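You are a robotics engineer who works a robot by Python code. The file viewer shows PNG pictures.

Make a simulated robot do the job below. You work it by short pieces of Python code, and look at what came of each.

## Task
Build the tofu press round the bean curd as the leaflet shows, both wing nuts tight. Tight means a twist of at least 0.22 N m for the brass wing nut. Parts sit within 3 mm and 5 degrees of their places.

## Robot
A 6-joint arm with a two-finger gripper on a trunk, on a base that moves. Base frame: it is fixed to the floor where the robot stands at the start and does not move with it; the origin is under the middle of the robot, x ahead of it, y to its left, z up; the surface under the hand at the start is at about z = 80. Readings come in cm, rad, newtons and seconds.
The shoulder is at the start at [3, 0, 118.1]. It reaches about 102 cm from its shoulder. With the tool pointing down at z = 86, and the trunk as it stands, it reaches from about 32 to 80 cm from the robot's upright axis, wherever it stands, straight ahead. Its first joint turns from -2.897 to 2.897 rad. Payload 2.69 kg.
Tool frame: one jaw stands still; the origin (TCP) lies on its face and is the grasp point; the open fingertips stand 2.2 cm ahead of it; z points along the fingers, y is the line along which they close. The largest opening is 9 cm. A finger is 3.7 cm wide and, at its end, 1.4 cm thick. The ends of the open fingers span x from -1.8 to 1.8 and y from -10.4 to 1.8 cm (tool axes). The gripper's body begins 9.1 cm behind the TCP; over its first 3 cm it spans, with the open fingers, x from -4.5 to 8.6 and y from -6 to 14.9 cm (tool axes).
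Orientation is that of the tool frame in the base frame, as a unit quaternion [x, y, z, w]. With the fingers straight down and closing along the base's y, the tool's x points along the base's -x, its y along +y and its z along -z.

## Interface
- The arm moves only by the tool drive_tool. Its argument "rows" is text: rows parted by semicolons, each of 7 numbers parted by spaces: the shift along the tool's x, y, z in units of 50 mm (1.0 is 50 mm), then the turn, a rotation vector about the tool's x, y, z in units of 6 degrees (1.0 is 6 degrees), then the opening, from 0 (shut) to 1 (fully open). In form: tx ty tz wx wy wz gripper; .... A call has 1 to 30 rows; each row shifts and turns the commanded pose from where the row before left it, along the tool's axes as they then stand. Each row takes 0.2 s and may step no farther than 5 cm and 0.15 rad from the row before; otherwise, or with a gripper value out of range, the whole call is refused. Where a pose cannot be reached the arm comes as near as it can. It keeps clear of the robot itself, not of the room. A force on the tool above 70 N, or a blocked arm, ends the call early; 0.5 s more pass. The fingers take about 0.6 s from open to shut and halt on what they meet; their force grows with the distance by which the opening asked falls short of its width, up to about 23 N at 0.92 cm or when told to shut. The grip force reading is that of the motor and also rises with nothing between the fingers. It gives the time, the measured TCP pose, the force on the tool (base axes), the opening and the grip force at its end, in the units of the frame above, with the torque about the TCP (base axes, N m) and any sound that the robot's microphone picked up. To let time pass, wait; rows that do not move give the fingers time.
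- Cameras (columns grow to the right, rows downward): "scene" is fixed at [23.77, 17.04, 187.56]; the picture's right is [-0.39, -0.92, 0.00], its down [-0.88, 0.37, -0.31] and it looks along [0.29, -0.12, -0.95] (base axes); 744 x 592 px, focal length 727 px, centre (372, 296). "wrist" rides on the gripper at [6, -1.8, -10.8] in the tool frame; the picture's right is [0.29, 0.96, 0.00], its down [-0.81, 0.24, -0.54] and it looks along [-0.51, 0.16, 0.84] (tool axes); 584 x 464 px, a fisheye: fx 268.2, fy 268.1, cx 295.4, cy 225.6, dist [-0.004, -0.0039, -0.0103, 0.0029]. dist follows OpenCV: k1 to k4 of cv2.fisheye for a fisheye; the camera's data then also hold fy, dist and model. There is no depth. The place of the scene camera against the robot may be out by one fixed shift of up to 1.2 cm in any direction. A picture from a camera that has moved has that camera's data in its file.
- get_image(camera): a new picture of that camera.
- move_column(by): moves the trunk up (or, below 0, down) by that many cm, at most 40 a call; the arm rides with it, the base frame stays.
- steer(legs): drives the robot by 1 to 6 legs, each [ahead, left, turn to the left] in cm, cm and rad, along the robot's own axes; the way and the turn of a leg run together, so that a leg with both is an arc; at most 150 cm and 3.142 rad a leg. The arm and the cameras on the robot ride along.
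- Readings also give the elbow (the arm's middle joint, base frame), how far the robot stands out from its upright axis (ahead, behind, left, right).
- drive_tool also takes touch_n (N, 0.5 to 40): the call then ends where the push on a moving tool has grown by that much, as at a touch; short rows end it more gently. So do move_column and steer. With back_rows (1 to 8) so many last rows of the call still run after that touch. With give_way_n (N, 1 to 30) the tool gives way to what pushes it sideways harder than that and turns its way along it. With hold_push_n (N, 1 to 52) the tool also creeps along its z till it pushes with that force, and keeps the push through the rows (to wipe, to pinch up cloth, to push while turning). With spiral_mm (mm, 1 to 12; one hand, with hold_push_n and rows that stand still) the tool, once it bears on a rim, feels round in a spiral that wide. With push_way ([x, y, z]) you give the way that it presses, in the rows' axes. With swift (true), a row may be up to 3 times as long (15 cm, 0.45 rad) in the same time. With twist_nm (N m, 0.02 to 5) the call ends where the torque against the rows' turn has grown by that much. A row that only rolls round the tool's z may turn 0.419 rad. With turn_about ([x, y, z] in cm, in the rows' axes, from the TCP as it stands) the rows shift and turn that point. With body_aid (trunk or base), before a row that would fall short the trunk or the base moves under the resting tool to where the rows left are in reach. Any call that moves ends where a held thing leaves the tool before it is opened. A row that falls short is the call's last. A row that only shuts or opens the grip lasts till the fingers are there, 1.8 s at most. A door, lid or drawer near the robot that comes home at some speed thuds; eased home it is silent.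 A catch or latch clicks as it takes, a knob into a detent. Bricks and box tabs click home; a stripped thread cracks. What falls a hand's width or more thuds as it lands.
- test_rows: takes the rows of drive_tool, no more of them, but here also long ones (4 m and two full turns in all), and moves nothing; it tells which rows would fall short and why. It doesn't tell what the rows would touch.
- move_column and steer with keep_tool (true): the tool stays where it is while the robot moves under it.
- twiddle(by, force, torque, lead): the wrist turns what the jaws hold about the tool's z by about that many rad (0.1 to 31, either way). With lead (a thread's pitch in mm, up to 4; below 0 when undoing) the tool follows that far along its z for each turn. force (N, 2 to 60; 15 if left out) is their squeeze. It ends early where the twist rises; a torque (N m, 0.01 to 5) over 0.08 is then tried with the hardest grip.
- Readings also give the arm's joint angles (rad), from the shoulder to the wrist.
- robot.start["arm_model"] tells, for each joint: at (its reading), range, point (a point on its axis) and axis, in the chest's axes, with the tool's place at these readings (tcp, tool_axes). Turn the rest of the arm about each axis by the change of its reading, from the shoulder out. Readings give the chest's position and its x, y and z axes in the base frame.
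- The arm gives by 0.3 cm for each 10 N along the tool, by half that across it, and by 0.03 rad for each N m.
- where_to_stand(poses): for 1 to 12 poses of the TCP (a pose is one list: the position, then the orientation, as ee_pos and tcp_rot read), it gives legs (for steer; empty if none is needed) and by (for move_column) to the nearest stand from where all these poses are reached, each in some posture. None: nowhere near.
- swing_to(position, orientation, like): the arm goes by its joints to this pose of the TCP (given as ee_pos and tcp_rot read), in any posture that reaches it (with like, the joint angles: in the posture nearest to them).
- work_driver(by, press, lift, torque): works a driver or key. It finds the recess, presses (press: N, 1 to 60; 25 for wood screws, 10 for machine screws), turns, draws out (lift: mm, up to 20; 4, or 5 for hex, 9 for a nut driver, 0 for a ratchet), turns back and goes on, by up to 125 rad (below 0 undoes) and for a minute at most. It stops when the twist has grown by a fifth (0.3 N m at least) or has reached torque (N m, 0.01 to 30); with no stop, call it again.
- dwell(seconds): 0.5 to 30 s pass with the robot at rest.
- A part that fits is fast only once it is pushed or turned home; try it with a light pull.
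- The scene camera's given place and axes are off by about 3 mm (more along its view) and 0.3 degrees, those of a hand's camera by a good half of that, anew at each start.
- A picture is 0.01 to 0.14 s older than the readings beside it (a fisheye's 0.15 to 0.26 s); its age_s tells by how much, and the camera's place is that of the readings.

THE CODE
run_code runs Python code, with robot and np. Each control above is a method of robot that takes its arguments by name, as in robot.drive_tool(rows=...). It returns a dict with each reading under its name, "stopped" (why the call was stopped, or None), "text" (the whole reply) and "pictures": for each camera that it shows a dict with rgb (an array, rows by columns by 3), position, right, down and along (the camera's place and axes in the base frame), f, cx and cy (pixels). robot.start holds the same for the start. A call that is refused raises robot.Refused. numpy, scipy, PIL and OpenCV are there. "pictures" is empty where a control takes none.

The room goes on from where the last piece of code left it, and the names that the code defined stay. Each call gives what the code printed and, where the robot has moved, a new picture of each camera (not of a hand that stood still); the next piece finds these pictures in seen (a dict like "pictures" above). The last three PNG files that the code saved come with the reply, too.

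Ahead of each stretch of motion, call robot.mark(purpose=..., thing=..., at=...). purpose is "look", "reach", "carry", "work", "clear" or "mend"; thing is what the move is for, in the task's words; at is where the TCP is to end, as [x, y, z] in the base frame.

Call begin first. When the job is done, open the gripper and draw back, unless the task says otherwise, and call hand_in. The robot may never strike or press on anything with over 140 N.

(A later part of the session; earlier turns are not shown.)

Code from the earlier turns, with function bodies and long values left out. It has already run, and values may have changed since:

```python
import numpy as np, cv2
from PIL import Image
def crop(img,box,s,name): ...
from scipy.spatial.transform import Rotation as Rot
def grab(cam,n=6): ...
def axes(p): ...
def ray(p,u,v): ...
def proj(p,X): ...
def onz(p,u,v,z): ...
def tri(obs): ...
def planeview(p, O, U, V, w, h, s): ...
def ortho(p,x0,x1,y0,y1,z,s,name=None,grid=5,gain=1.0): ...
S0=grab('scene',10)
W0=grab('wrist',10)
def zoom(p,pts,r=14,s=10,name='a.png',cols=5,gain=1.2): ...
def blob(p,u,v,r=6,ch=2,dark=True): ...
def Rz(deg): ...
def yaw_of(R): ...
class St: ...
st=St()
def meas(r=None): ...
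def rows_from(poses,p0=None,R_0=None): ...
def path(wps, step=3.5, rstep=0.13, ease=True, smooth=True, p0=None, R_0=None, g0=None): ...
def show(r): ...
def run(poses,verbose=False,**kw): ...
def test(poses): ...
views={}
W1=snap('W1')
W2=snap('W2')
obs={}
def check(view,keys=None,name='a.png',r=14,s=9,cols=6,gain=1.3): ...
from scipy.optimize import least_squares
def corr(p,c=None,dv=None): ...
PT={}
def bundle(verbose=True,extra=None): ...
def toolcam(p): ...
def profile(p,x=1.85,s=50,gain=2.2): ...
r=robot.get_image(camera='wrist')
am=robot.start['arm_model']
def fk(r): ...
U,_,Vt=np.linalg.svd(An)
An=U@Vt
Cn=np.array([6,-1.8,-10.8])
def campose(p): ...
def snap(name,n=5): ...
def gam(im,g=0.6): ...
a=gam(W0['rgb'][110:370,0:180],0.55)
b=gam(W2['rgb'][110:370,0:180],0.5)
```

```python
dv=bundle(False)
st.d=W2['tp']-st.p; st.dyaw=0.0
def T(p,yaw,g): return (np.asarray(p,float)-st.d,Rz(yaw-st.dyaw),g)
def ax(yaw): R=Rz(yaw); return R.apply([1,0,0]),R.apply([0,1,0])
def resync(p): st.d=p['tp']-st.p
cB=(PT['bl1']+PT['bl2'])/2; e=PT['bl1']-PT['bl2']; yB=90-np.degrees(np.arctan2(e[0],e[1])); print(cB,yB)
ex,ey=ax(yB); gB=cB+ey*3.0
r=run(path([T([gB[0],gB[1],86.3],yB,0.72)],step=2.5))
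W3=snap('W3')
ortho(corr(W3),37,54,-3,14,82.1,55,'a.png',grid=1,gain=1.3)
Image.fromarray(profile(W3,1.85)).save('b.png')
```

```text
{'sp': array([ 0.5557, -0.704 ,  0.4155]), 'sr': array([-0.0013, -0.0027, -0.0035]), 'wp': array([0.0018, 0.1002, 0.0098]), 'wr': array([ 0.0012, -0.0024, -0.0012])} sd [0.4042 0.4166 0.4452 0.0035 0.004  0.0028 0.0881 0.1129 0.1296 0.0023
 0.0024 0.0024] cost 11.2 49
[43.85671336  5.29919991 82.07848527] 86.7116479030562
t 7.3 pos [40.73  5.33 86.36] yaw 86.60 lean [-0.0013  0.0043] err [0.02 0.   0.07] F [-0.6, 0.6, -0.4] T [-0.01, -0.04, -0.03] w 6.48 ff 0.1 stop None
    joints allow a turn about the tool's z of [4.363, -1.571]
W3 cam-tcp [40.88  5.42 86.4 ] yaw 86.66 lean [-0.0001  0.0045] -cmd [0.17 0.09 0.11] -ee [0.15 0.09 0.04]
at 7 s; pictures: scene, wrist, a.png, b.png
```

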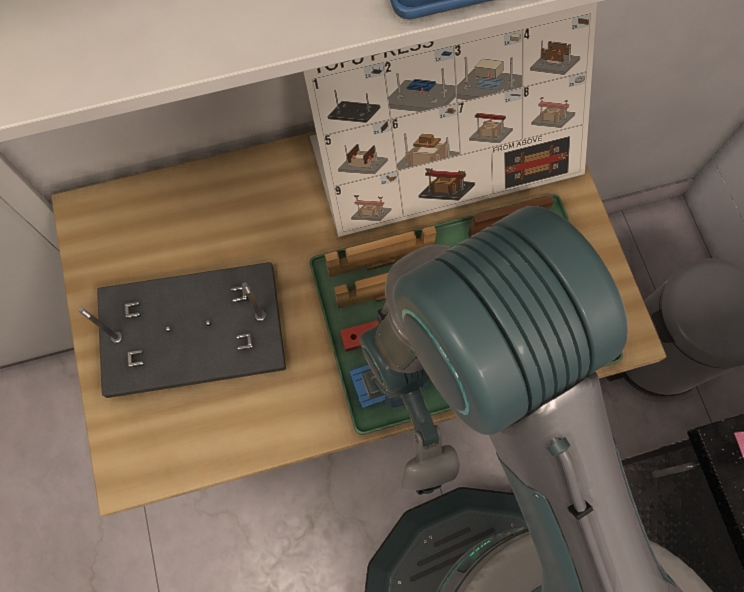

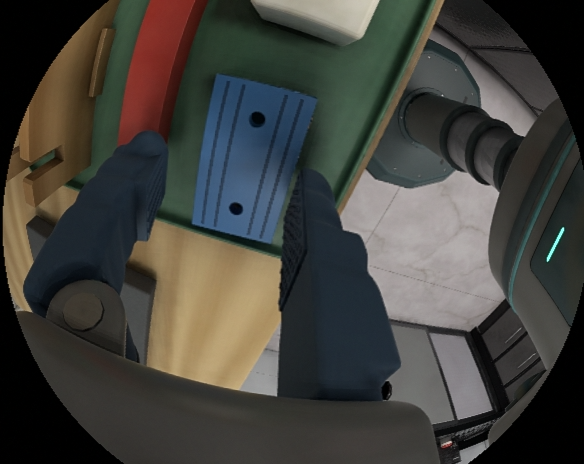

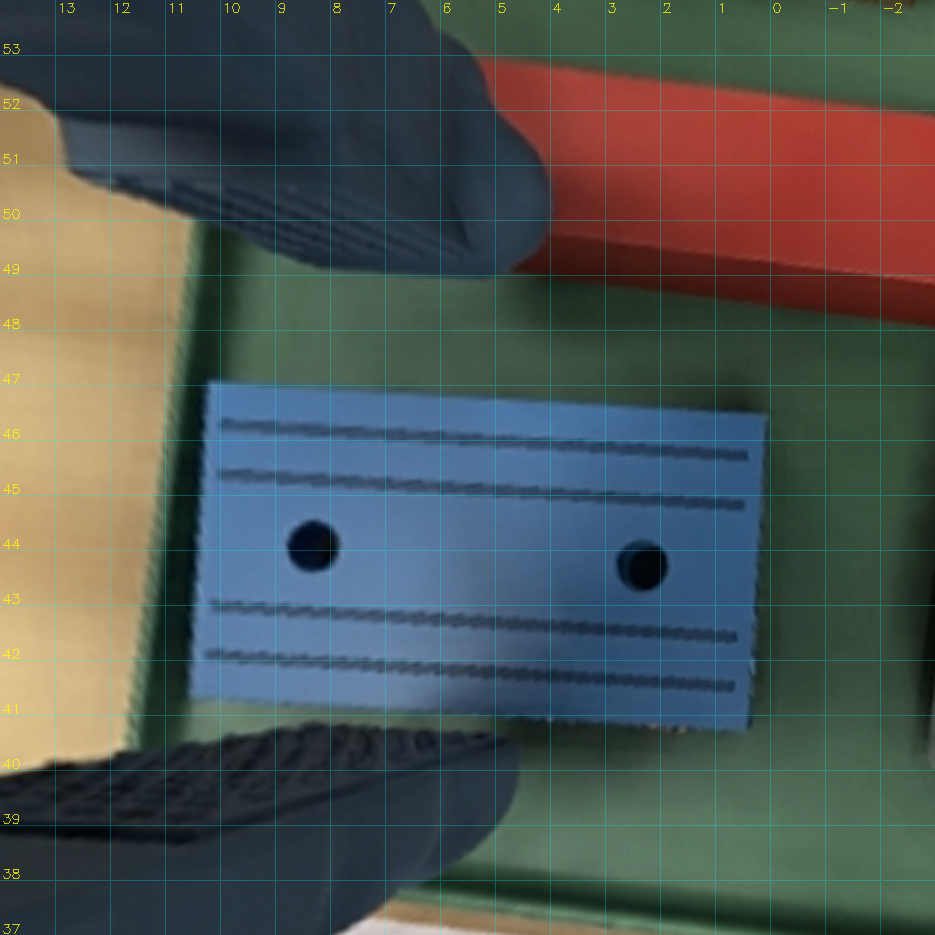

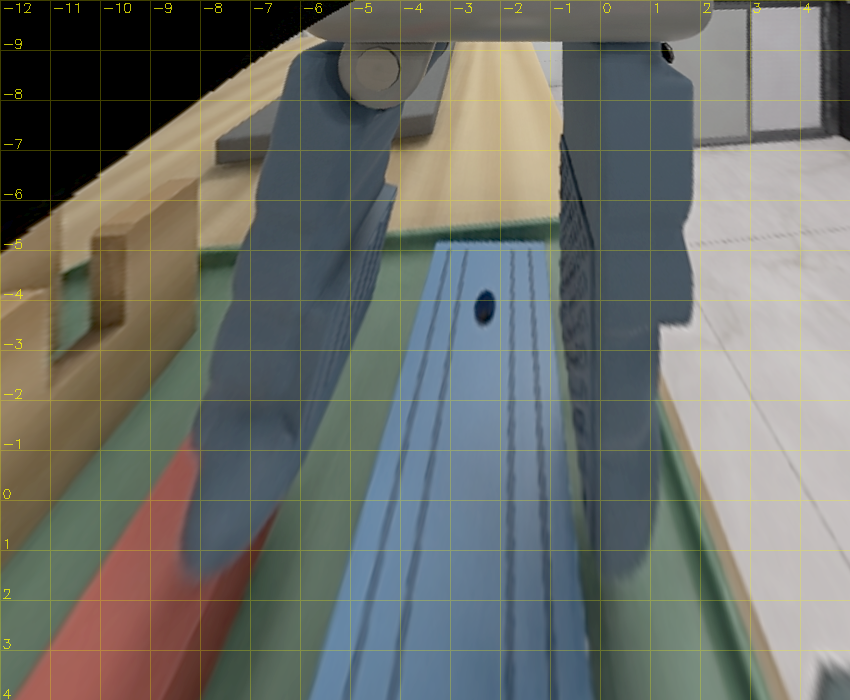

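```python
obs[('W3','bl1')]=blob(W3,236,208.5,10,2); obs[('W3','bl2')]=blob(W3,257.5,119,11,2)
resync(W3)
def hold(n=2,g=None): return [(st.p.copy(),st.R,st.g if g is None else g) for _ in range(n)]
r=run(path([T([gB[0],gB[1],83.3],yB,0.70)],step=1.5),touch_n=6)
if not r['stopped']:
    r=run(hold(1,0.575)+hold(2,0.575))
W4=snap('W4')
ortho(corr(W4),37,54,-3,14,82.1,55,'a.png',grid=1,gain=1.3)
Image.fromarray(gam(W4['rgb'])).resize((1168,928),Image.LANCZOS).save('b.png')
```

```text
t 8.9 pos [40.73  5.47 83.34] yaw 86.51 lean [0.0015 0.0014] err [0.04 0.09 0.15] F [-0.6, 1.0, 0.3] T [-0.02, -0.05, 0.03] w 6.28 ff 0.1 stop None
    joints allow a turn about the tool's z of [4.538, -1.745]
t 9.8 pos [40.74  5.35 83.57] yaw 86.60 lean [0.0199 0.0022] err [ 0.05 -0.03  0.38] F [0.7, -1.3, 11.5] T [0.03, -0.57, -0.03] w 5.48 ff 6.5 stop None
    mean force [0.35, -0.01, 6.74]
    joints allow a turn about the tool's z of [4.538, -1.745]
W4 cam-tcp [40.86  5.59 83.64] yaw 86.64 lean [0.0202 0.0038] -cmd [0.17 0.21 0.45] -ee [0.12 0.24 0.07]
at 10 s; pictures: scene, wrist, a.png, b.png
```

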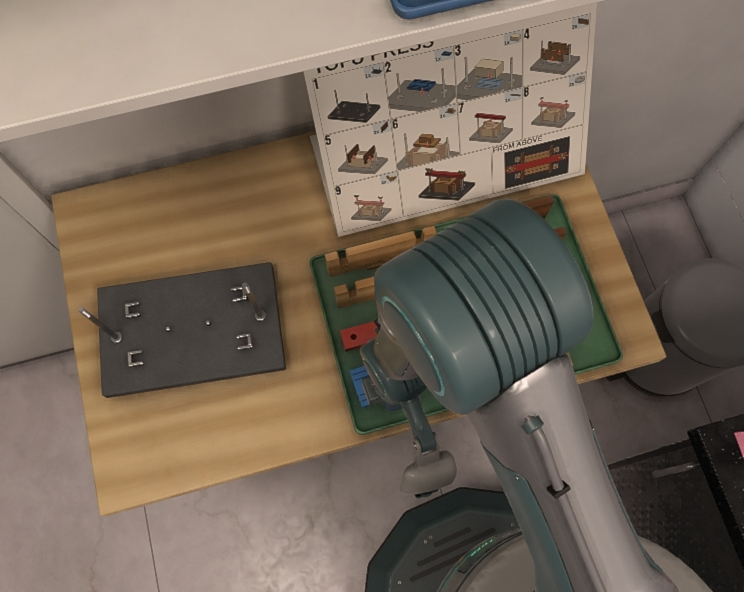

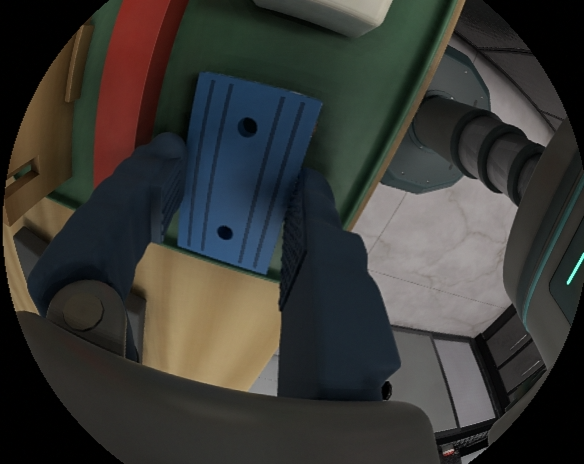

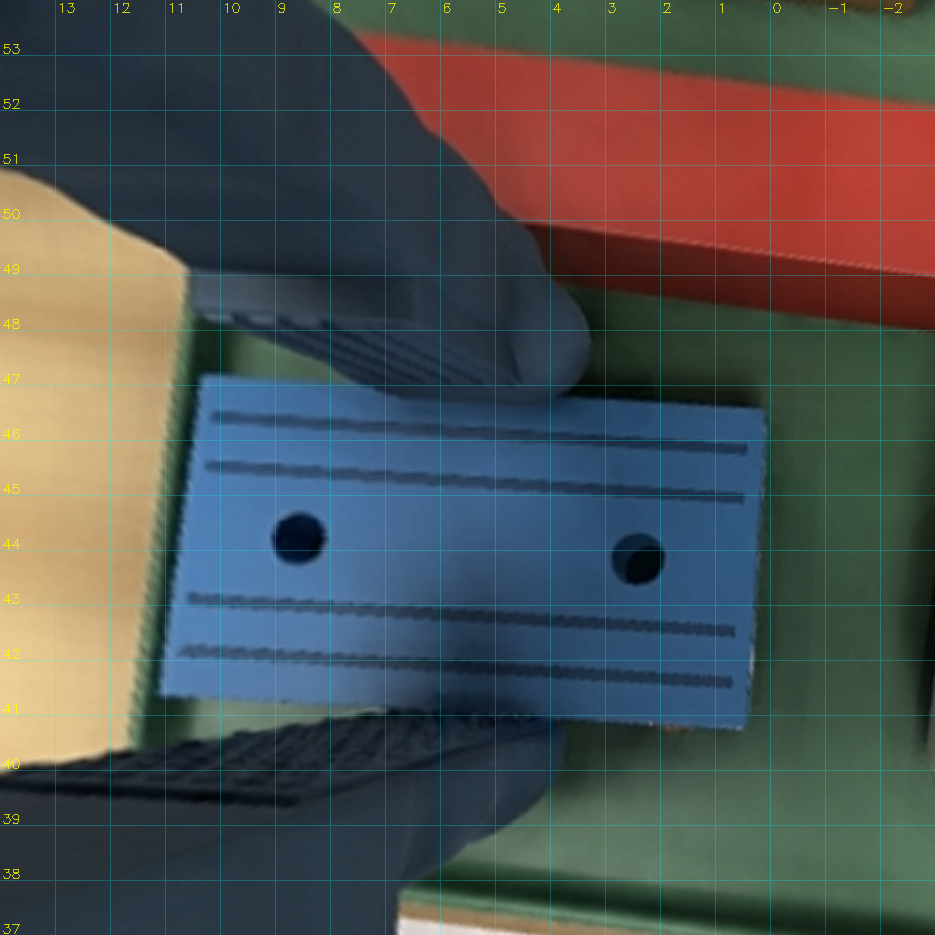

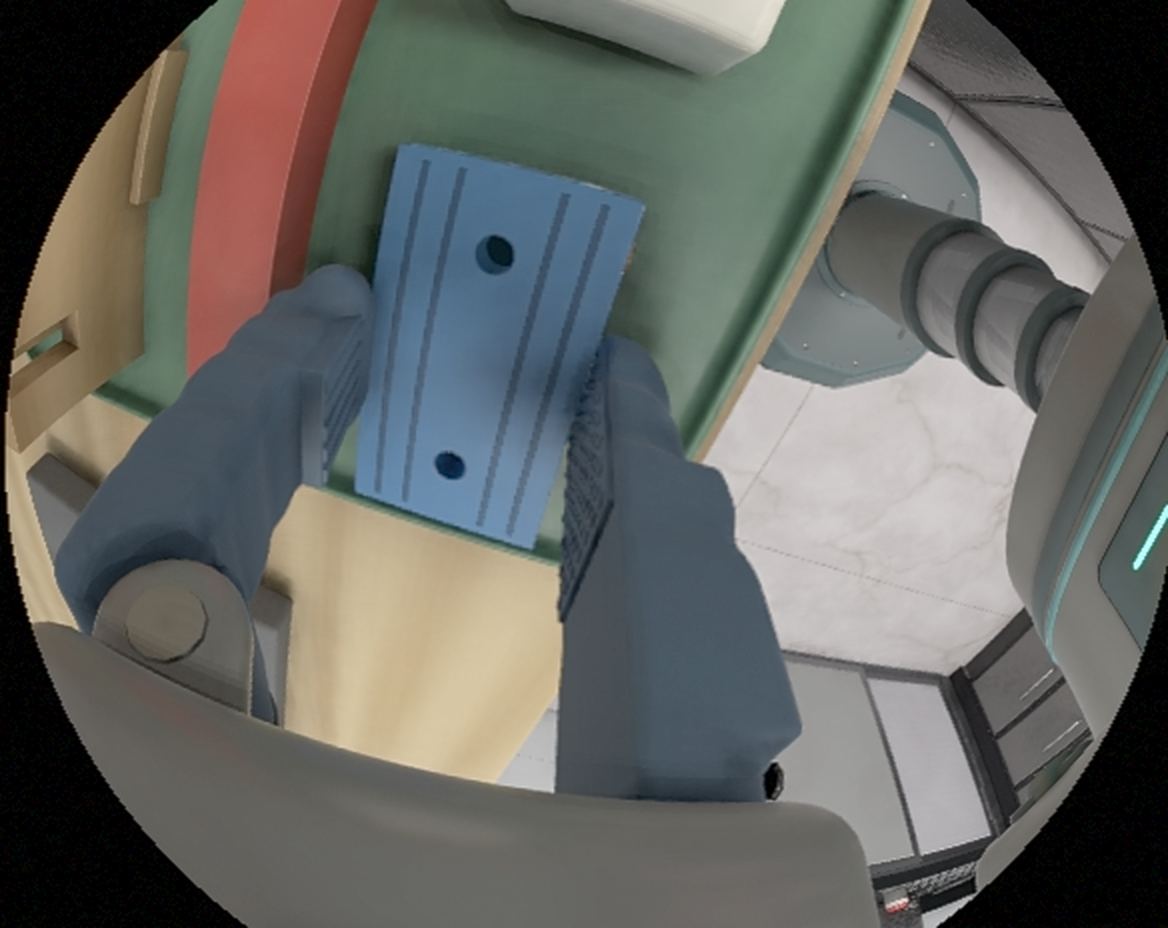

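```python
# generic edge based model fitting
from scipy.ndimage import map_coordinates
def edge_pts(p,segs,ch,half=4.0,step=3.0):
    # segs: list of (A,B,sign) 3D ; returns 3D sample pts, measured px, normals
    g=p['f32']@np.array(ch,float) if 'f32' in p else p['rgb'].astype(float)@np.array(ch,float)
    out=[]
    for i,(A,B) in enumerate(segs):
        n=max(2,int(np.linalg.norm(proj(p,A)-proj(p,B))/step))
        for t in (np.arange(n)+.5)/n:
            X=A+(B-A)*t; u=proj(p,X); d=proj(p,X+(B-A)*1e-3)-u; d/=np.linalg.norm(d); nn=np.array([-d[1],d[0]])
            ss=np.arange(-half,half+.01,.25)
            prof=np.mean([map_coordinates(g,[(u[1]+ss*nn[1]+o*d[1]),(u[0]+ss*nn[0]+o*d[0])],order=1) for o in(-1,0,1)],0)
            gr=np.abs(prof[4:]-prof[:-4]); k=gr.argmax()
            wv=np.clip(gr-0.5*gr[k],0,None)*(np.abs(np.arange(len(gr))-k)<=5)
            if wv.sum()==0: continue
            so=(wv*ss[2:-2]).sum()/wv.sum()
            out.append((i,t,u+so*nn,nn,gr[k]))
    return out
def pnp(p,model,uv,c0,R_0):
    def f(x): return (proj(p,(Rot.from_rotvec(x[3:])*R_0).apply(model)+x[:3])-uv).ravel()
    sol=least_squares(f,np.r_[c0,0,0,0]); R=Rot.from_rotvec(sol.x[3:])*R_0
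    print('c',sol.x[:3].round(2),'euler zyx',R.as_euler('ZYX',degrees=True).round(2),'res',sol.fun.round(1)); return sol.x[:3],R
obs[('W3','bFL')]=(192.3,222.8); obs[('W3','bFR')]=(216.3,73); obs[('W3','bNR')]=(316.8,96.5); obs[('W3','bNL')]=(270.7,243.3)
check('W3',None,'a.png')
uv4=np.array([blob(W4,225,232.5,11,2),blob(W4,247.3,127,13,2),(177.5,245.5),(199.5,70.8),(322.7,101),(266.5,275)])
zoom(W4,uv4,name='b.png',cols=6,s=9,gain=2)
mB=np.array([[0,3,0],[0,-3,0],[2.9,5.1,0],[2.9,-5.1,0],[-2.9,-5.1,0],[-2.9,5.1,0]])
Rb=Rot.from_euler('z',yB-90,degrees=True)
pnp(corr(W3),mB,np.array([obs[('W3',k)] for k in['bl1','bl2','bFL','bFR','bNR','bNL']]),cB,Rb)
pnp(corr(W4),mB,uv4,cB,Rb)
Image.fromarray(profile(W4,1.65)).save('c.png')
```

```text
W3 ['bl1', 'bl2', 'bFL', 'bFR', 'bNR', 'bNL']
c [43.9   5.3  81.98] euler zyx [-2.95  1.17  0.65] res [ 0.4 -0.5 -0.6 -0.6 -0.2  0.2  0.  -0.1  0.1  0.8  0.4  0.2]
c [43.95  5.31 82.41] euler zyx [-3.11  4.98  0.63] res [ 0.4  0.2 -0.4 -0.1 -0.   0.1  0.2 -0.1  0.1  0.  -0.3 -0.2]
at 10 s; pictures: a.png, b.png, c.png
```

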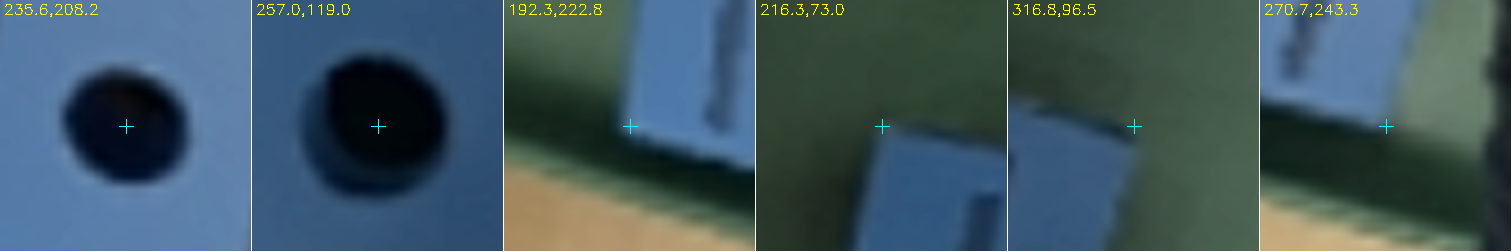

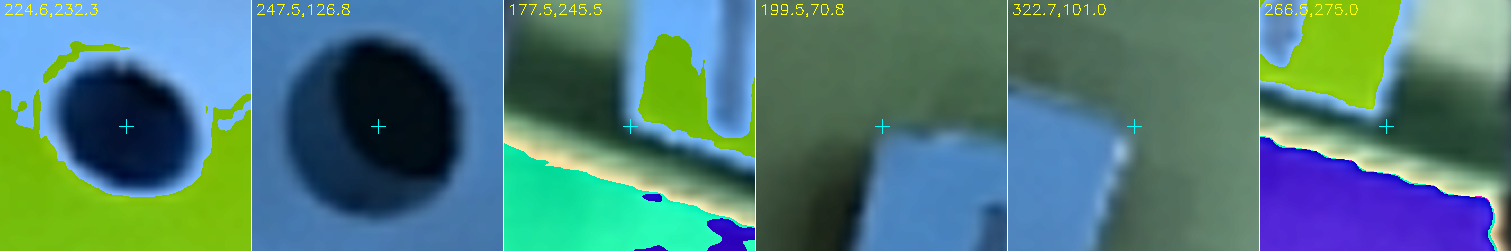

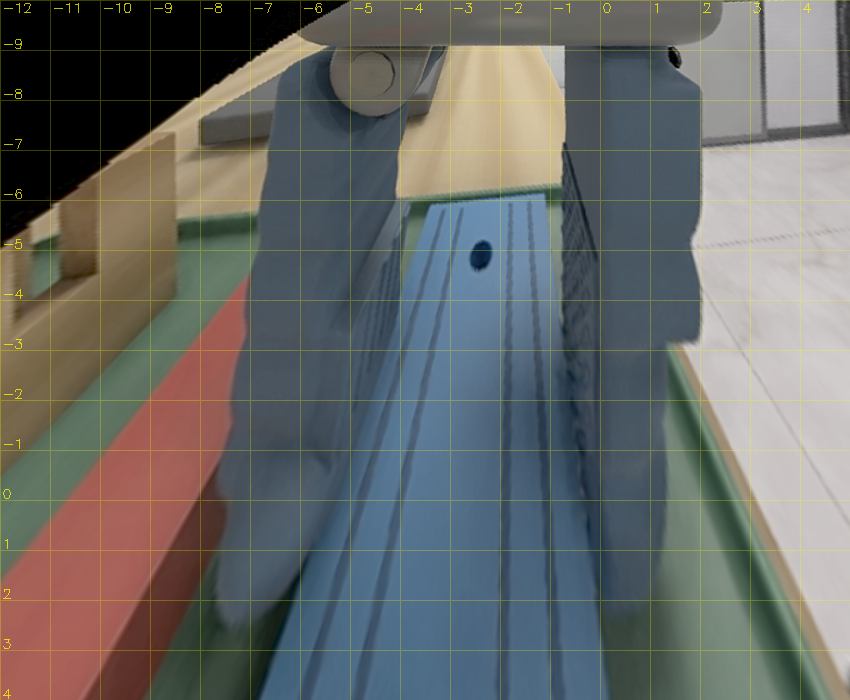

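```python
robot.mark(purpose='carry',thing='blue drain plate',at=[59.8,30.6,84.5])
r=run(path([T([gB[0],gB[1],85.3],yB,0.575)],step=0.6))
W5=snap('W5')
ortho(corr(W5),37,54,-3,14,83.8,55,'a.png',grid=1,gain=1.3)
Image.fromarray(gam(W5['rgb'])).resize((1168,928),Image.LANCZOS).save('b.png')
```

```text
t 11.0 pos [40.55  5.47 84.34] yaw 86.60 lean [ 0.0028 -0.0001] err [-0.14  0.09 -0.85] F [-0.5, -0.7, 0.0] T [-0.01, -0.03, 0.02] w 5.21 ff 0.1 stop stopped in row 4: the held thing left the tool; the commanded pose is now the measured one
    joints allow a turn about the tool's z of [4.538, -1.745]
    stopped in row 4 the held thing left the tool; the commanded pose is now the measured one
t: 11.0
ee_pos: [40.55, 5.47, 84.34]
tcp_rot: [-0.686, 0.728, -0.001, 0.001]
force: [-0.5, -0.7, 0.0]
ft_torque: [-0.01, -0.03, 0.02]
grip_width: 5.21
finger_force: 0.1
joint angles: [-0.145, 0.749, 0.0, 2.309, -0.002, 0.077, -1.365]
elbow: [33.1, 4.47, 145.36]
joints allow a turn about the tool's z of: [4.538, -1.745]
trunk travel left (down, up): [-25.0, 29.0]
robot x, y, heading: [-0.33, -0.69, -0.002]
stands out: [47.7, 27.0, 27.0, 27.0]
chest position: [0.35, 0.17, 118.03]
chest axes: [[1.0, 0.0, -0.0029], [0.0, 1.0, -0.0004], [0.0029, 0.0004, 1.0]]
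stopped in row 4: the held thing left the tool; the commanded pose is now the measured one
W5 cam-tcp [40.79  5.66 84.18] yaw 86.66 lean [ 0.0047 -0.0007] -cmd [ 0.24  0.19 -0.16] -ee [ 0.24  0.19 -0.16]
at 11 s; pictures: scene, wrist, a.png, b.png
```

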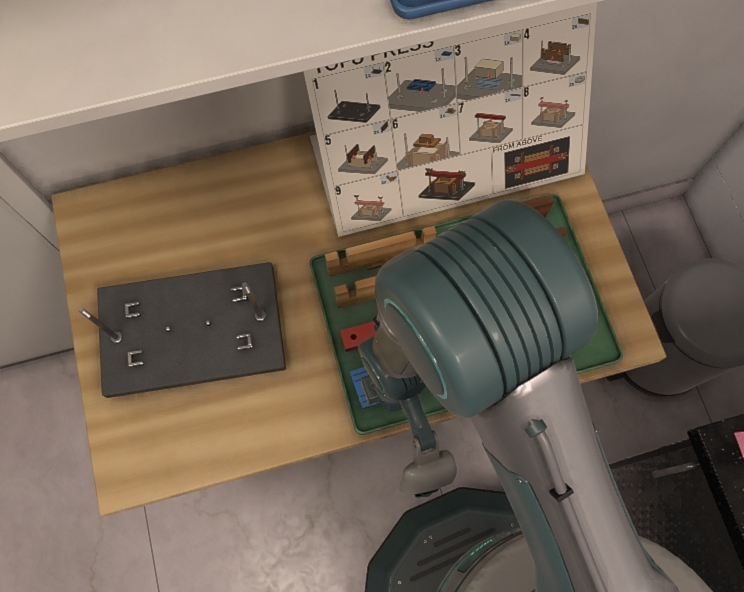

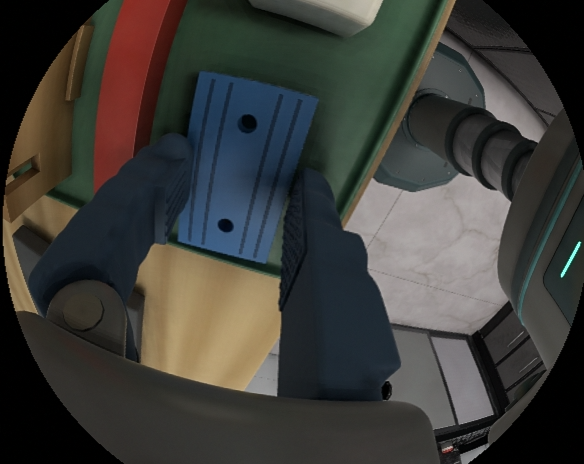

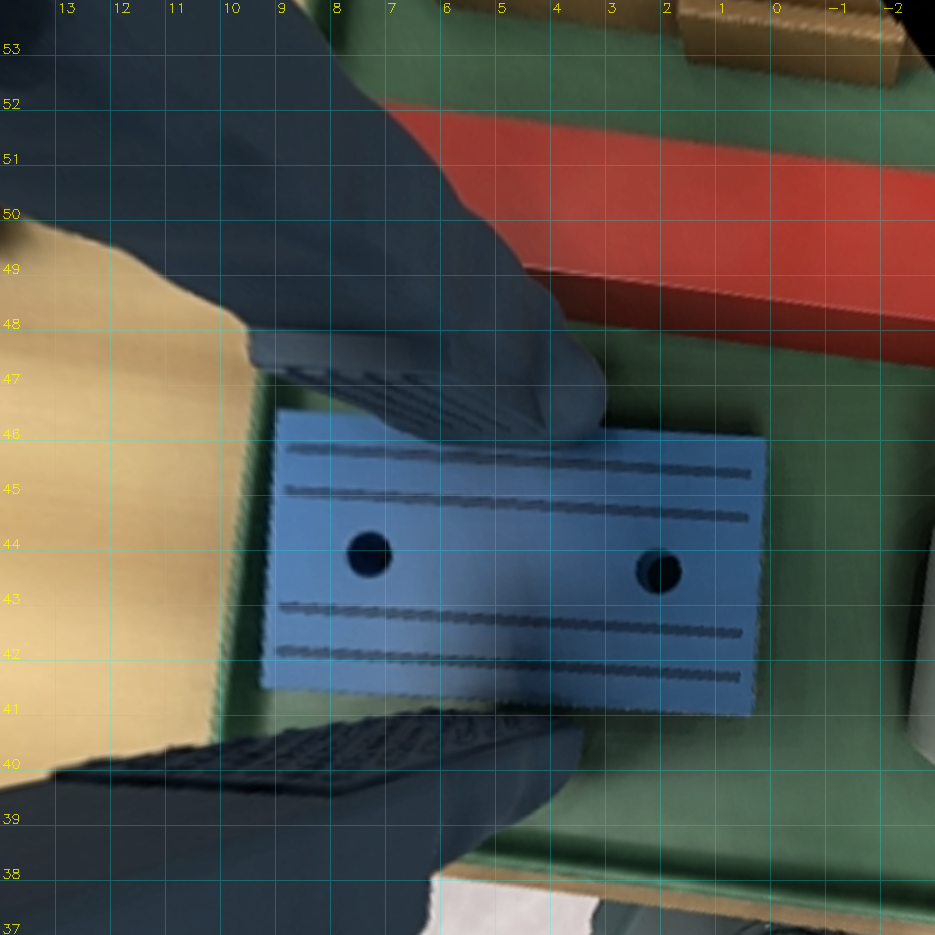

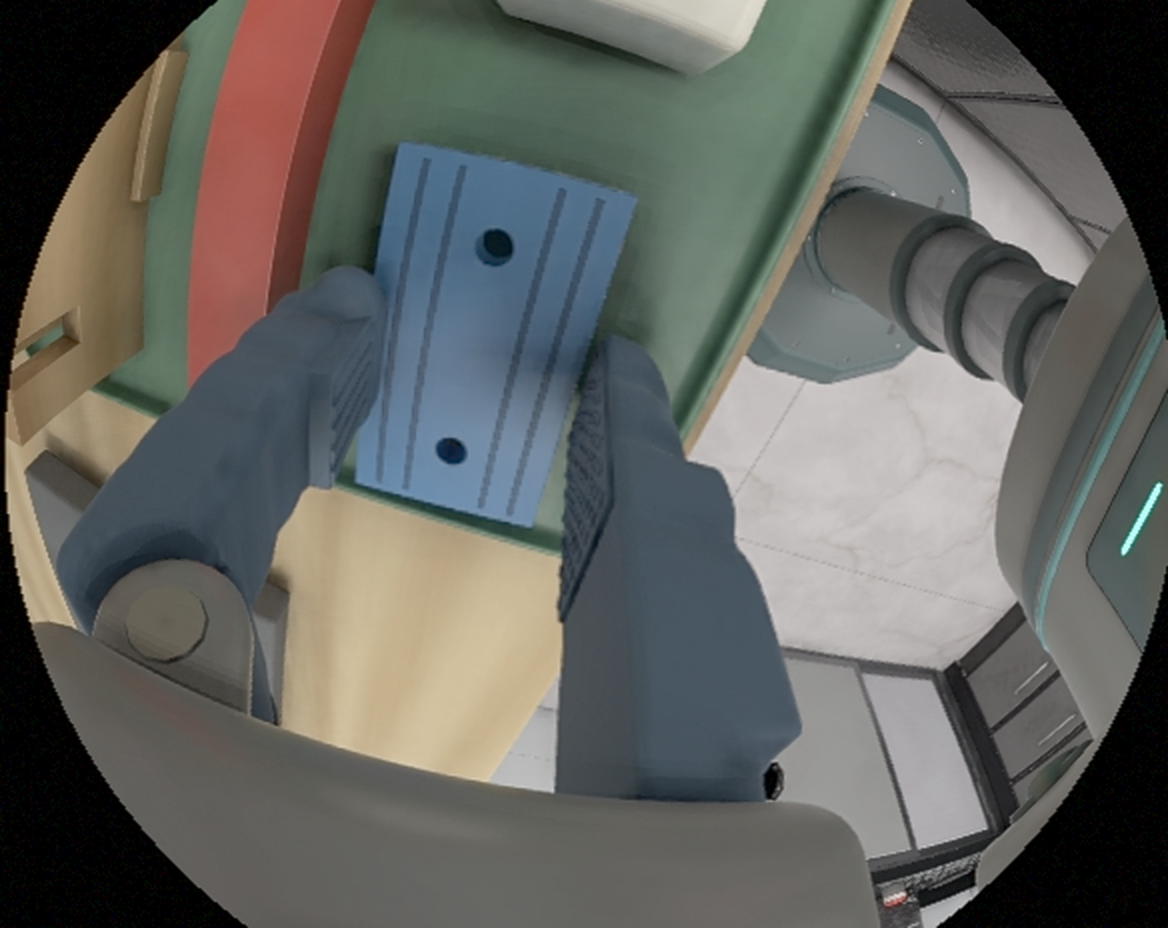

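```python
def gridim(im,a0,b0,s,step=1):
    im=im.copy(); ov=im.copy(); h,w=im.shape[:2]
    for a in np.arange(np.ceil(a0),a0+w/s,step): c=int((a-a0)*s); cv2.line(ov,(c,0),(c,h),(255,255,0),1); cv2.putText(im,'%g'%a,(c+2,12),0,0.45,(255,255,0),1)
    for b in np.arange(np.ceil(b0),b0+h/s,step): c=int((b-b0)*s); cv2.line(ov,(0,c),(w,c),(255,255,0),1); cv2.putText(im,'%g'%b,(2,c-2),0,0.45,(255,255,0),1)
    return cv2.addWeighted(im,0.8,ov,0.2,0)
t=toolcam(W0)
a=gridim(gam(planeview(t,[-4,0,-8],[1,0,0],[0,0,1],8,14,60)),-4,-8,60)
Sc=corr(S0); ts=dict(Sc); Ri=W0['tR'].inv(); ts['position']=Ri.apply(Sc['position']-W0['tp']); ts['right'],ts['down'],ts['along']=Ri.apply(axes(Sc))
b=gridim(gam(planeview(ts,[-4,1.3,-8],[1,0,0],[0,0,1],8,14,60)),-4,-8,60)
Image.fromarray(np.hstack([a,b])).save('a.png')
crop(gam(S0['rgb']),(560,140,650,250),10,'b.png')
im=np.hstack([gam(views[n]['rgb'][115:260,105:215],0.5) for n in ['W3','W4','W5']]).astype(float)
im=cv2.resize(im,None,fx=5,fy=5,interpolation=cv2.INTER_CUBIC); im=(im-60)*2.2
Image.fromarray(np.clip(im,0,255).astype(np.uint8)).save('c.png')
```

```text
at 11 s; pictures: a.png, b.png, c.png
```

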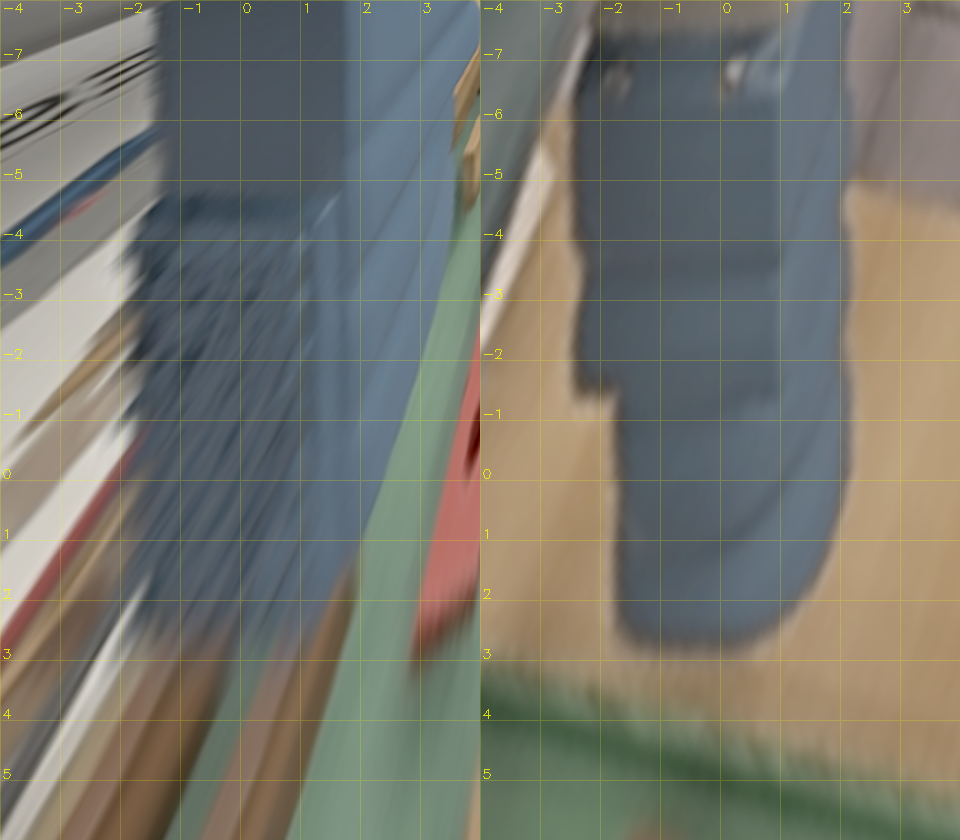

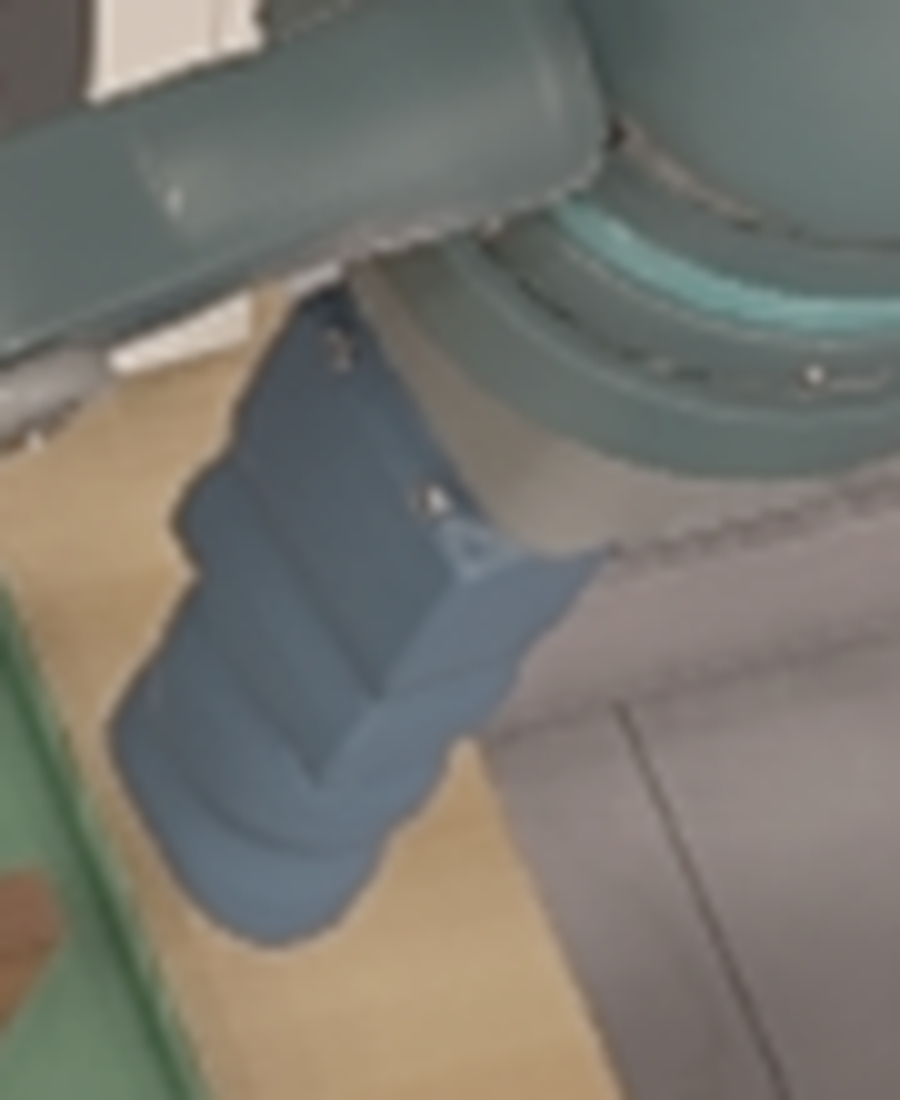

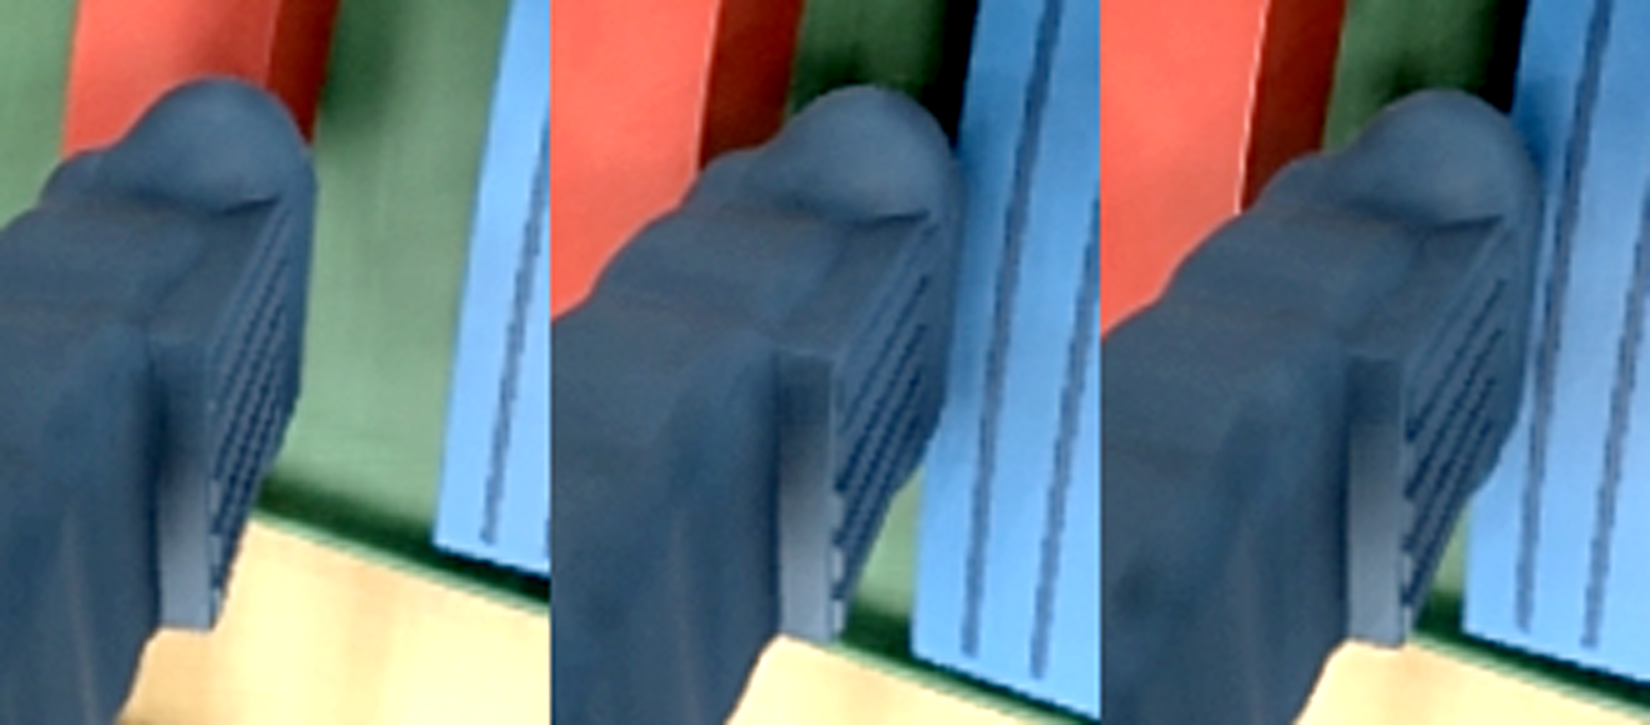

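```python
def fit_tip(p,u0,v0,r0=18,angs=(-150,-10)):
    t=toolcam(p); g=p['f32']; pts=[]
    for a in np.radians(np.linspace(*angs,25)):
        ss=np.arange(r0-6,r0+6,.25); pr=np.stack([map_coordinates(g[...,c],[v0+ss*np.sin(a),u0+ss*np.cos(a)],order=1) for c in range(3)],1)
        gr=np.linalg.norm(pr[4:]-pr[:-4],axis=1); k=gr.argmax(); wv=np.clip(gr-.5*gr[k],0,None)*(abs(np.arange(len(gr))-k)<=5); so=(wv*ss[2:-2]).sum()/wv.sum()
        pts.append((u0+so*np.cos(a),v0+so*np.sin(a)))
    pts=np.array(pts); D=ray(t,pts[:,0],pts[:,1])
    f=lambda x:(np.arccos(D@ray(t,x[0],x[1]))-x[2])*268
    sol=least_squares(f,[u0,v0,r0/268],loss='soft_l1',f_scale=0.3); d=ray(t,*sol.x[:2])
    print(p.get('w',8.99),sol.x.round(4),d.round(4),np.abs(sol.fun).mean().round(2)); return d,sol.x[2],t['position']
tips=[fit_tip(W0,97,148),fit_tip(W2,132,148),fit_tip(W3,149,149),fit_tip(W4,168,151),fit_tip(W5,173,152)]
for xc in [0.9,1.0,1.1,1.2,1.3]:
    print('xc',xc)
    for (d,a,C),wd in zip(tips,[8.99,7.39,6.48,5.48,5.21]):
        D=(xc-C[0])/d[0]; c=C+D*d; print('   ',wd,c.round(2),'r %.2f inner %.2f tipz %.2f'%(D*np.sin(a),c[1]+D*np.sin(a),c[2]+D*np.sin(a)))
t=toolcam(W0); d=ray(t,84,311.5)
for x in[1.9,2.2,2.5]: print(t['position']+d*(x-t['position'][0])/d[0])
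```

```text
8.99 [9.446140e+01 1.519043e+02 7.820000e-02] [-0.3517 -0.5976  0.7206] 0.4
7.39 [1.293665e+02 1.509143e+02 7.540000e-02] [-0.3561 -0.4903  0.7955] 0.65
6.48 [1.470100e+02 1.499081e+02 7.310000e-02] [-0.3532 -0.4338  0.8288] 0.1
5.48 [1.663296e+02 1.517925e+02 7.470000e-02] [-0.3571 -0.3679  0.8584] 0.32
5.21 [1.724082e+02 1.555477e+02 8.190000e-02] [-0.3685 -0.3442  0.8636] 0.84
xc 0.9
    8.99 [  0.9  -10.37  -0.34] r 1.13 inner -9.24 tipz 0.80
    7.39 [ 0.9  -8.72  0.61] r 1.08 inner -7.64 tipz 1.69
    6.48 [ 0.9  -7.97  1.18] r 1.06 inner -6.91 tipz 2.24
    5.48 [ 0.9  -6.96  1.47] r 1.07 inner -5.89 tipz 2.54
    5.21 [ 0.9  -6.46  1.17] r 1.13 inner -5.33 tipz 2.30
xc 1.0
    8.99 [  1.   -10.2   -0.54] r 1.11 inner -9.09 tipz 0.57
    7.39 [ 1.   -8.59  0.38] r 1.06 inner -7.53 tipz 1.44
    6.48 [ 1.   -7.84  0.95] r 1.04 inner -6.81 tipz 1.98
    5.48 [ 1.   -6.85  1.23] r 1.05 inner -5.81 tipz 2.28
    5.21 [ 1.   -6.37  0.93] r 1.11 inner -5.26 tipz 2.04
xc 1.1
    8.99 [  1.1  -10.03  -0.75] r 1.09 inner -8.94 tipz 0.34
    7.39 [ 1.1  -8.45  0.16] r 1.04 inner -7.41 tipz 1.20
    6.48 [ 1.1  -7.72  0.71] r 1.01 inner -6.71 tipz 1.73
    5.48 [ 1.1  -6.75  0.99] r 1.03 inner -5.72 tipz 2.02
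    5.21 [ 1.1  -6.28  0.7 ] r 1.09 inner -5.19 tipz 1.79
xc 1.2
    8.99 [ 1.2  -9.86 -0.95] r 1.07 inner -8.79 tipz 0.12
    7.39 [ 1.2  -8.31 -0.06] r 1.02 inner -7.29 tipz 0.95
    6.48 [ 1.2  -7.6   0.48] r 0.99 inner -6.60 tipz 1.47
    5.48 [ 1.2  -6.65  0.75] r 1.00 inner -5.64 tipz 1.76
    5.21 [ 1.2  -6.18  0.46] r 1.07 inner -5.12 tipz 1.53
xc 1.3
    8.99 [ 1.3  -9.69 -1.16] r 1.04 inner -8.64 tipz -0.11
    7.39 [ 1.3  -8.17 -0.29] r 0.99 inner -7.18 tipz 0.71
    6.48 [ 1.3  -7.48  0.24] r 0.97 inner -6.50 tipz 1.22
    5.48 [ 1.3  -6.54  0.51] r 0.98 inner -5.56 tipz 1.49
    5.21 [ 1.3  -6.09  0.23] r 1.04 inner -5.05 tipz 1.27
[ 1.9        -4.36275113 -8.65352944]
[ 2.2        -4.16798503 -8.8098043 ]
[ 2.5        -3.97321893 -8.96607916]
at 11 s; pictures: none, as the robot has not moved
```

```python
def zoom(p,pts,r=14,s=10,name='a.png',cols=5,gain=1.2):
    tiles=[]
    for (u,v) in pts:
        M=np.float32([[1/s,0,u-r],[0,1/s,v-r]])
        t=cv2.warpAffine(p['rgb'],M,(2*r*s,2*r*s),flags=cv2.INTER_CUBIC|cv2.WARP_INVERSE_MAP)
        t=np.clip(t*float(gain),0,255).astype(np.uint8)
        cv2.drawMarker(t,(r*s,r*s),(0,255,255),cv2.MARKER_CROSS,14,1)
        cv2.putText(t,'%.1f,%.1f'%(u,v),(3,14),0,0.5,(255,255,0),1); t[-1]=255;t[:,-1]=255
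        tiles.append(t)
    while len(tiles)%cols: tiles.append(np.zeros_like(tiles[0]))
    Image.fromarray(np.vstack([np.hstack(tiles[i:i+cols]) for i in range(0,len(tiles),cols)])).save(name)
def fit_circle(p,c,rad,ch,normal=(0,0,1),half=4,angs=None,free_r=True,verbose=True):
    # circle in a plane of known height; returns centre, radius
    g=p['f32']@np.array(ch,float); c=np.array(c,float); n=np.array(normal,float)
    e1=np.cross([0,1,0],n); e1/=np.linalg.norm(e1); e2=np.cross(n,e1)
    A=np.radians(np.arange(0,360,10.) if angs is None else np.asarray(angs,float))
    for it in range(3):
        Q=[]
        for a in A:
            dr=np.cos(a)*e1+np.sin(a)*e2; u=proj(p,c+rad*dr); nn=proj(p,c+(rad+.01)*dr)-u; nn/=np.linalg.norm(nn)
            ss=np.arange(-half,half+.01,.25); pr=map_coordinates(g,[u[1]+ss*nn[1],u[0]+ss*nn[0]],order=1)
            gr=pr[4:]-pr[:-4]; k=gr.argmax()
            if gr[k]<=0: continue
            wv=np.clip(gr-.5*gr[k],0,None)*(abs(np.arange(len(gr))-k)<=5); so=(wv*ss[2:-2]).sum()/wv.sum()
            d=ray(p,*(u+so*nn)); X=p['position']+d*((c-p['position'])@n)/(d@n); Q.append([(X-c)@e1,(X-c)@e2])
        Q=np.array(Q); sol=least_squares(lambda x:np.hypot(Q[:,0]-x[0],Q[:,1]-x[1])-(x[2] if free_r else rad),[0,0,rad],loss='soft_l1',f_scale=0.015)
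        c=c+sol.x[0]*e1+sol.x[1]*e2; rad=sol.x[2] if free_r else rad; half=max(2.5,half*0.7)
    if verbose: print('circle',c.round(3),'r %.3f'%rad,'res %.3f'%np.abs(sol.fun).mean(),len(Q))
    return c,rad
for n in ['W2','W3','W5']:
    q=corr(views[n]); print(n)
    h1,_=fit_circle(q,[44.05,8.3,82.08],0.46,[0,0,1]); h2,_=fit_circle(q,[43.7,2.3,82.08],0.46,[0,0,1]); print(np.linalg.norm(h1-h2))
    if n!='W5': obs[(n,'bl1')]=tuple(proj(q,h1)); obs[(n,'bl2')]=tuple(proj(q,h2))
ortho(corr(W5),37,54,-3,14,82.08,55,'a.png',grid=1,gain=1.3)
```

```text
W2
circle [44.057  8.317 82.08 ] r 0.466 res 0.007 36
circle [43.699  2.291 82.08 ] r 0.460 res 0.012 36
6.036028353006383
W3
circle [44.062  8.317 82.08 ] r 0.462 res 0.007 36
circle [43.712  2.331 82.08 ] r 0.459 res 0.008 36
5.996407477218483
W5
circle [44.196  8.467 82.08 ] r 0.470 res 0.007 36
circle [43.849  2.409 82.08 ] r 0.476 res 0.007 36
6.067897943481928
at 11 s; pictures: a.png
```

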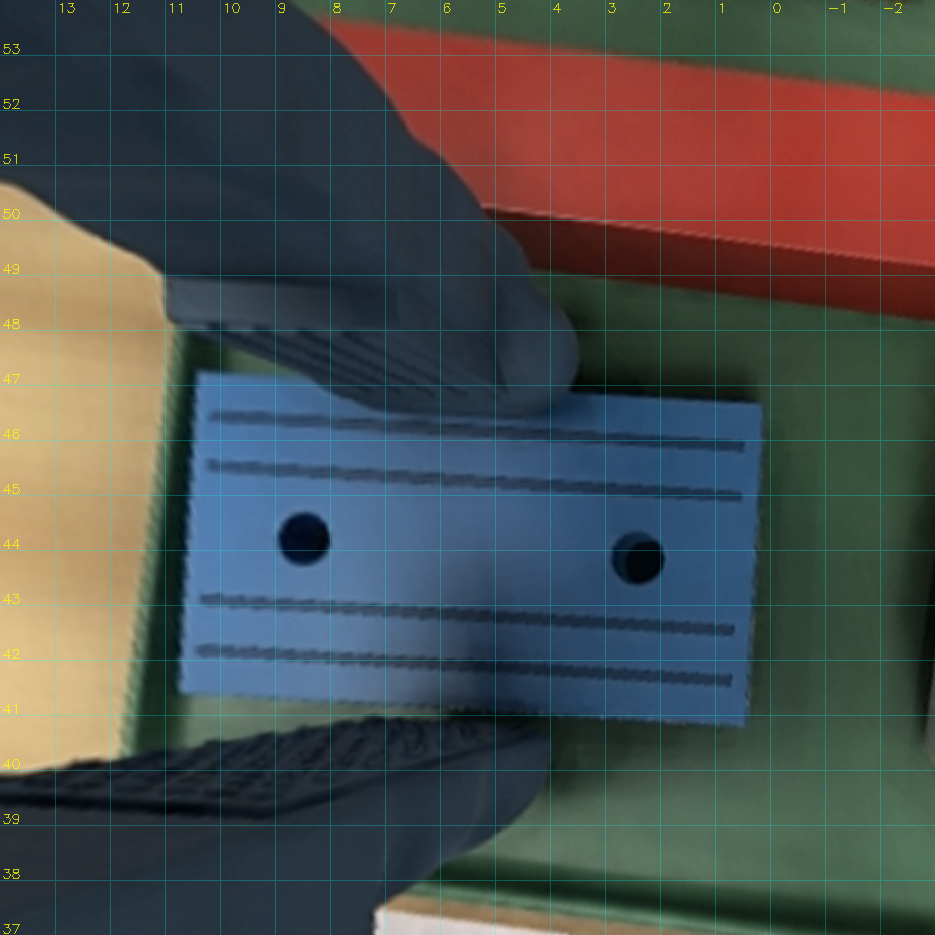

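```python
st.p=W5['tp'].copy(); st.R=W5['tR']; st.d=np.zeros(3)
def RL(yaw,lean): return Rz(yaw)*Rot.from_euler('x',-lean,degrees=True)
def TL(p,yaw,lean,g): return (np.asarray(p,float)-st.d,RL(yaw,lean),g)
E=np.array([44.0,5.37,82.2])+ey*2.91
Rg=RL(yB,6); pg=E-Rg.apply([0,-0.08,1.2]); print(pg)
robot.mark(purpose='mend',thing='blue drain plate',at=list(map(float,pg)))
r=run([(st.p+[0,0,0.05],st.R,0.69)]+path([TL(pg,yB,6,0.69)],step=0.4,rstep=0.05,g0=0.69),touch_n=6)
if not r['stopped']:
    r=run(hold(3,0.56))
W6=snap('W6')
ortho(corr(W6),37,54,-3,14,82.1,55,'a.png',grid=1,gain=1.3)
Image.fromarray(gam(W6['rgb'])).resize((1168,928),Image.LANCZOS).save('b.png')
```

```text
[41.14058819  5.53428942 83.40178855]
t 12.5 pos [40.9   5.39 83.51] yaw 86.68 lean [-0.1057  0.0101] err [-0.24 -0.14  0.11] F [-0.4, 0.9, -0.4] T [0.01, 0.0, -0.01] w 6.2 ff 0.0 stop None
    joints allow a turn about the tool's z of [4.538, -1.571]
t 13.7 pos [40.95  5.44 83.5 ] yaw 86.68 lean [-0.1057  0.0101] err [-0.19 -0.09  0.1 ] F [0.1, -0.4, 0.5] T [0.04, 0.02, -0.03] w 5.7 ff 13.1 stop None
    mean force [-0.01, -0.19, 0.3]
    joints allow a turn about the tool's z of [4.538, -1.571]
W6 cam-tcp [41.2   5.54 83.49] yaw 86.64 lean [-0.1072  0.0097] -cmd [0.06 0.   0.08] -ee [ 0.25  0.1  -0.01]
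at 14 s; pictures: scene, wrist, a.png, b.png
```

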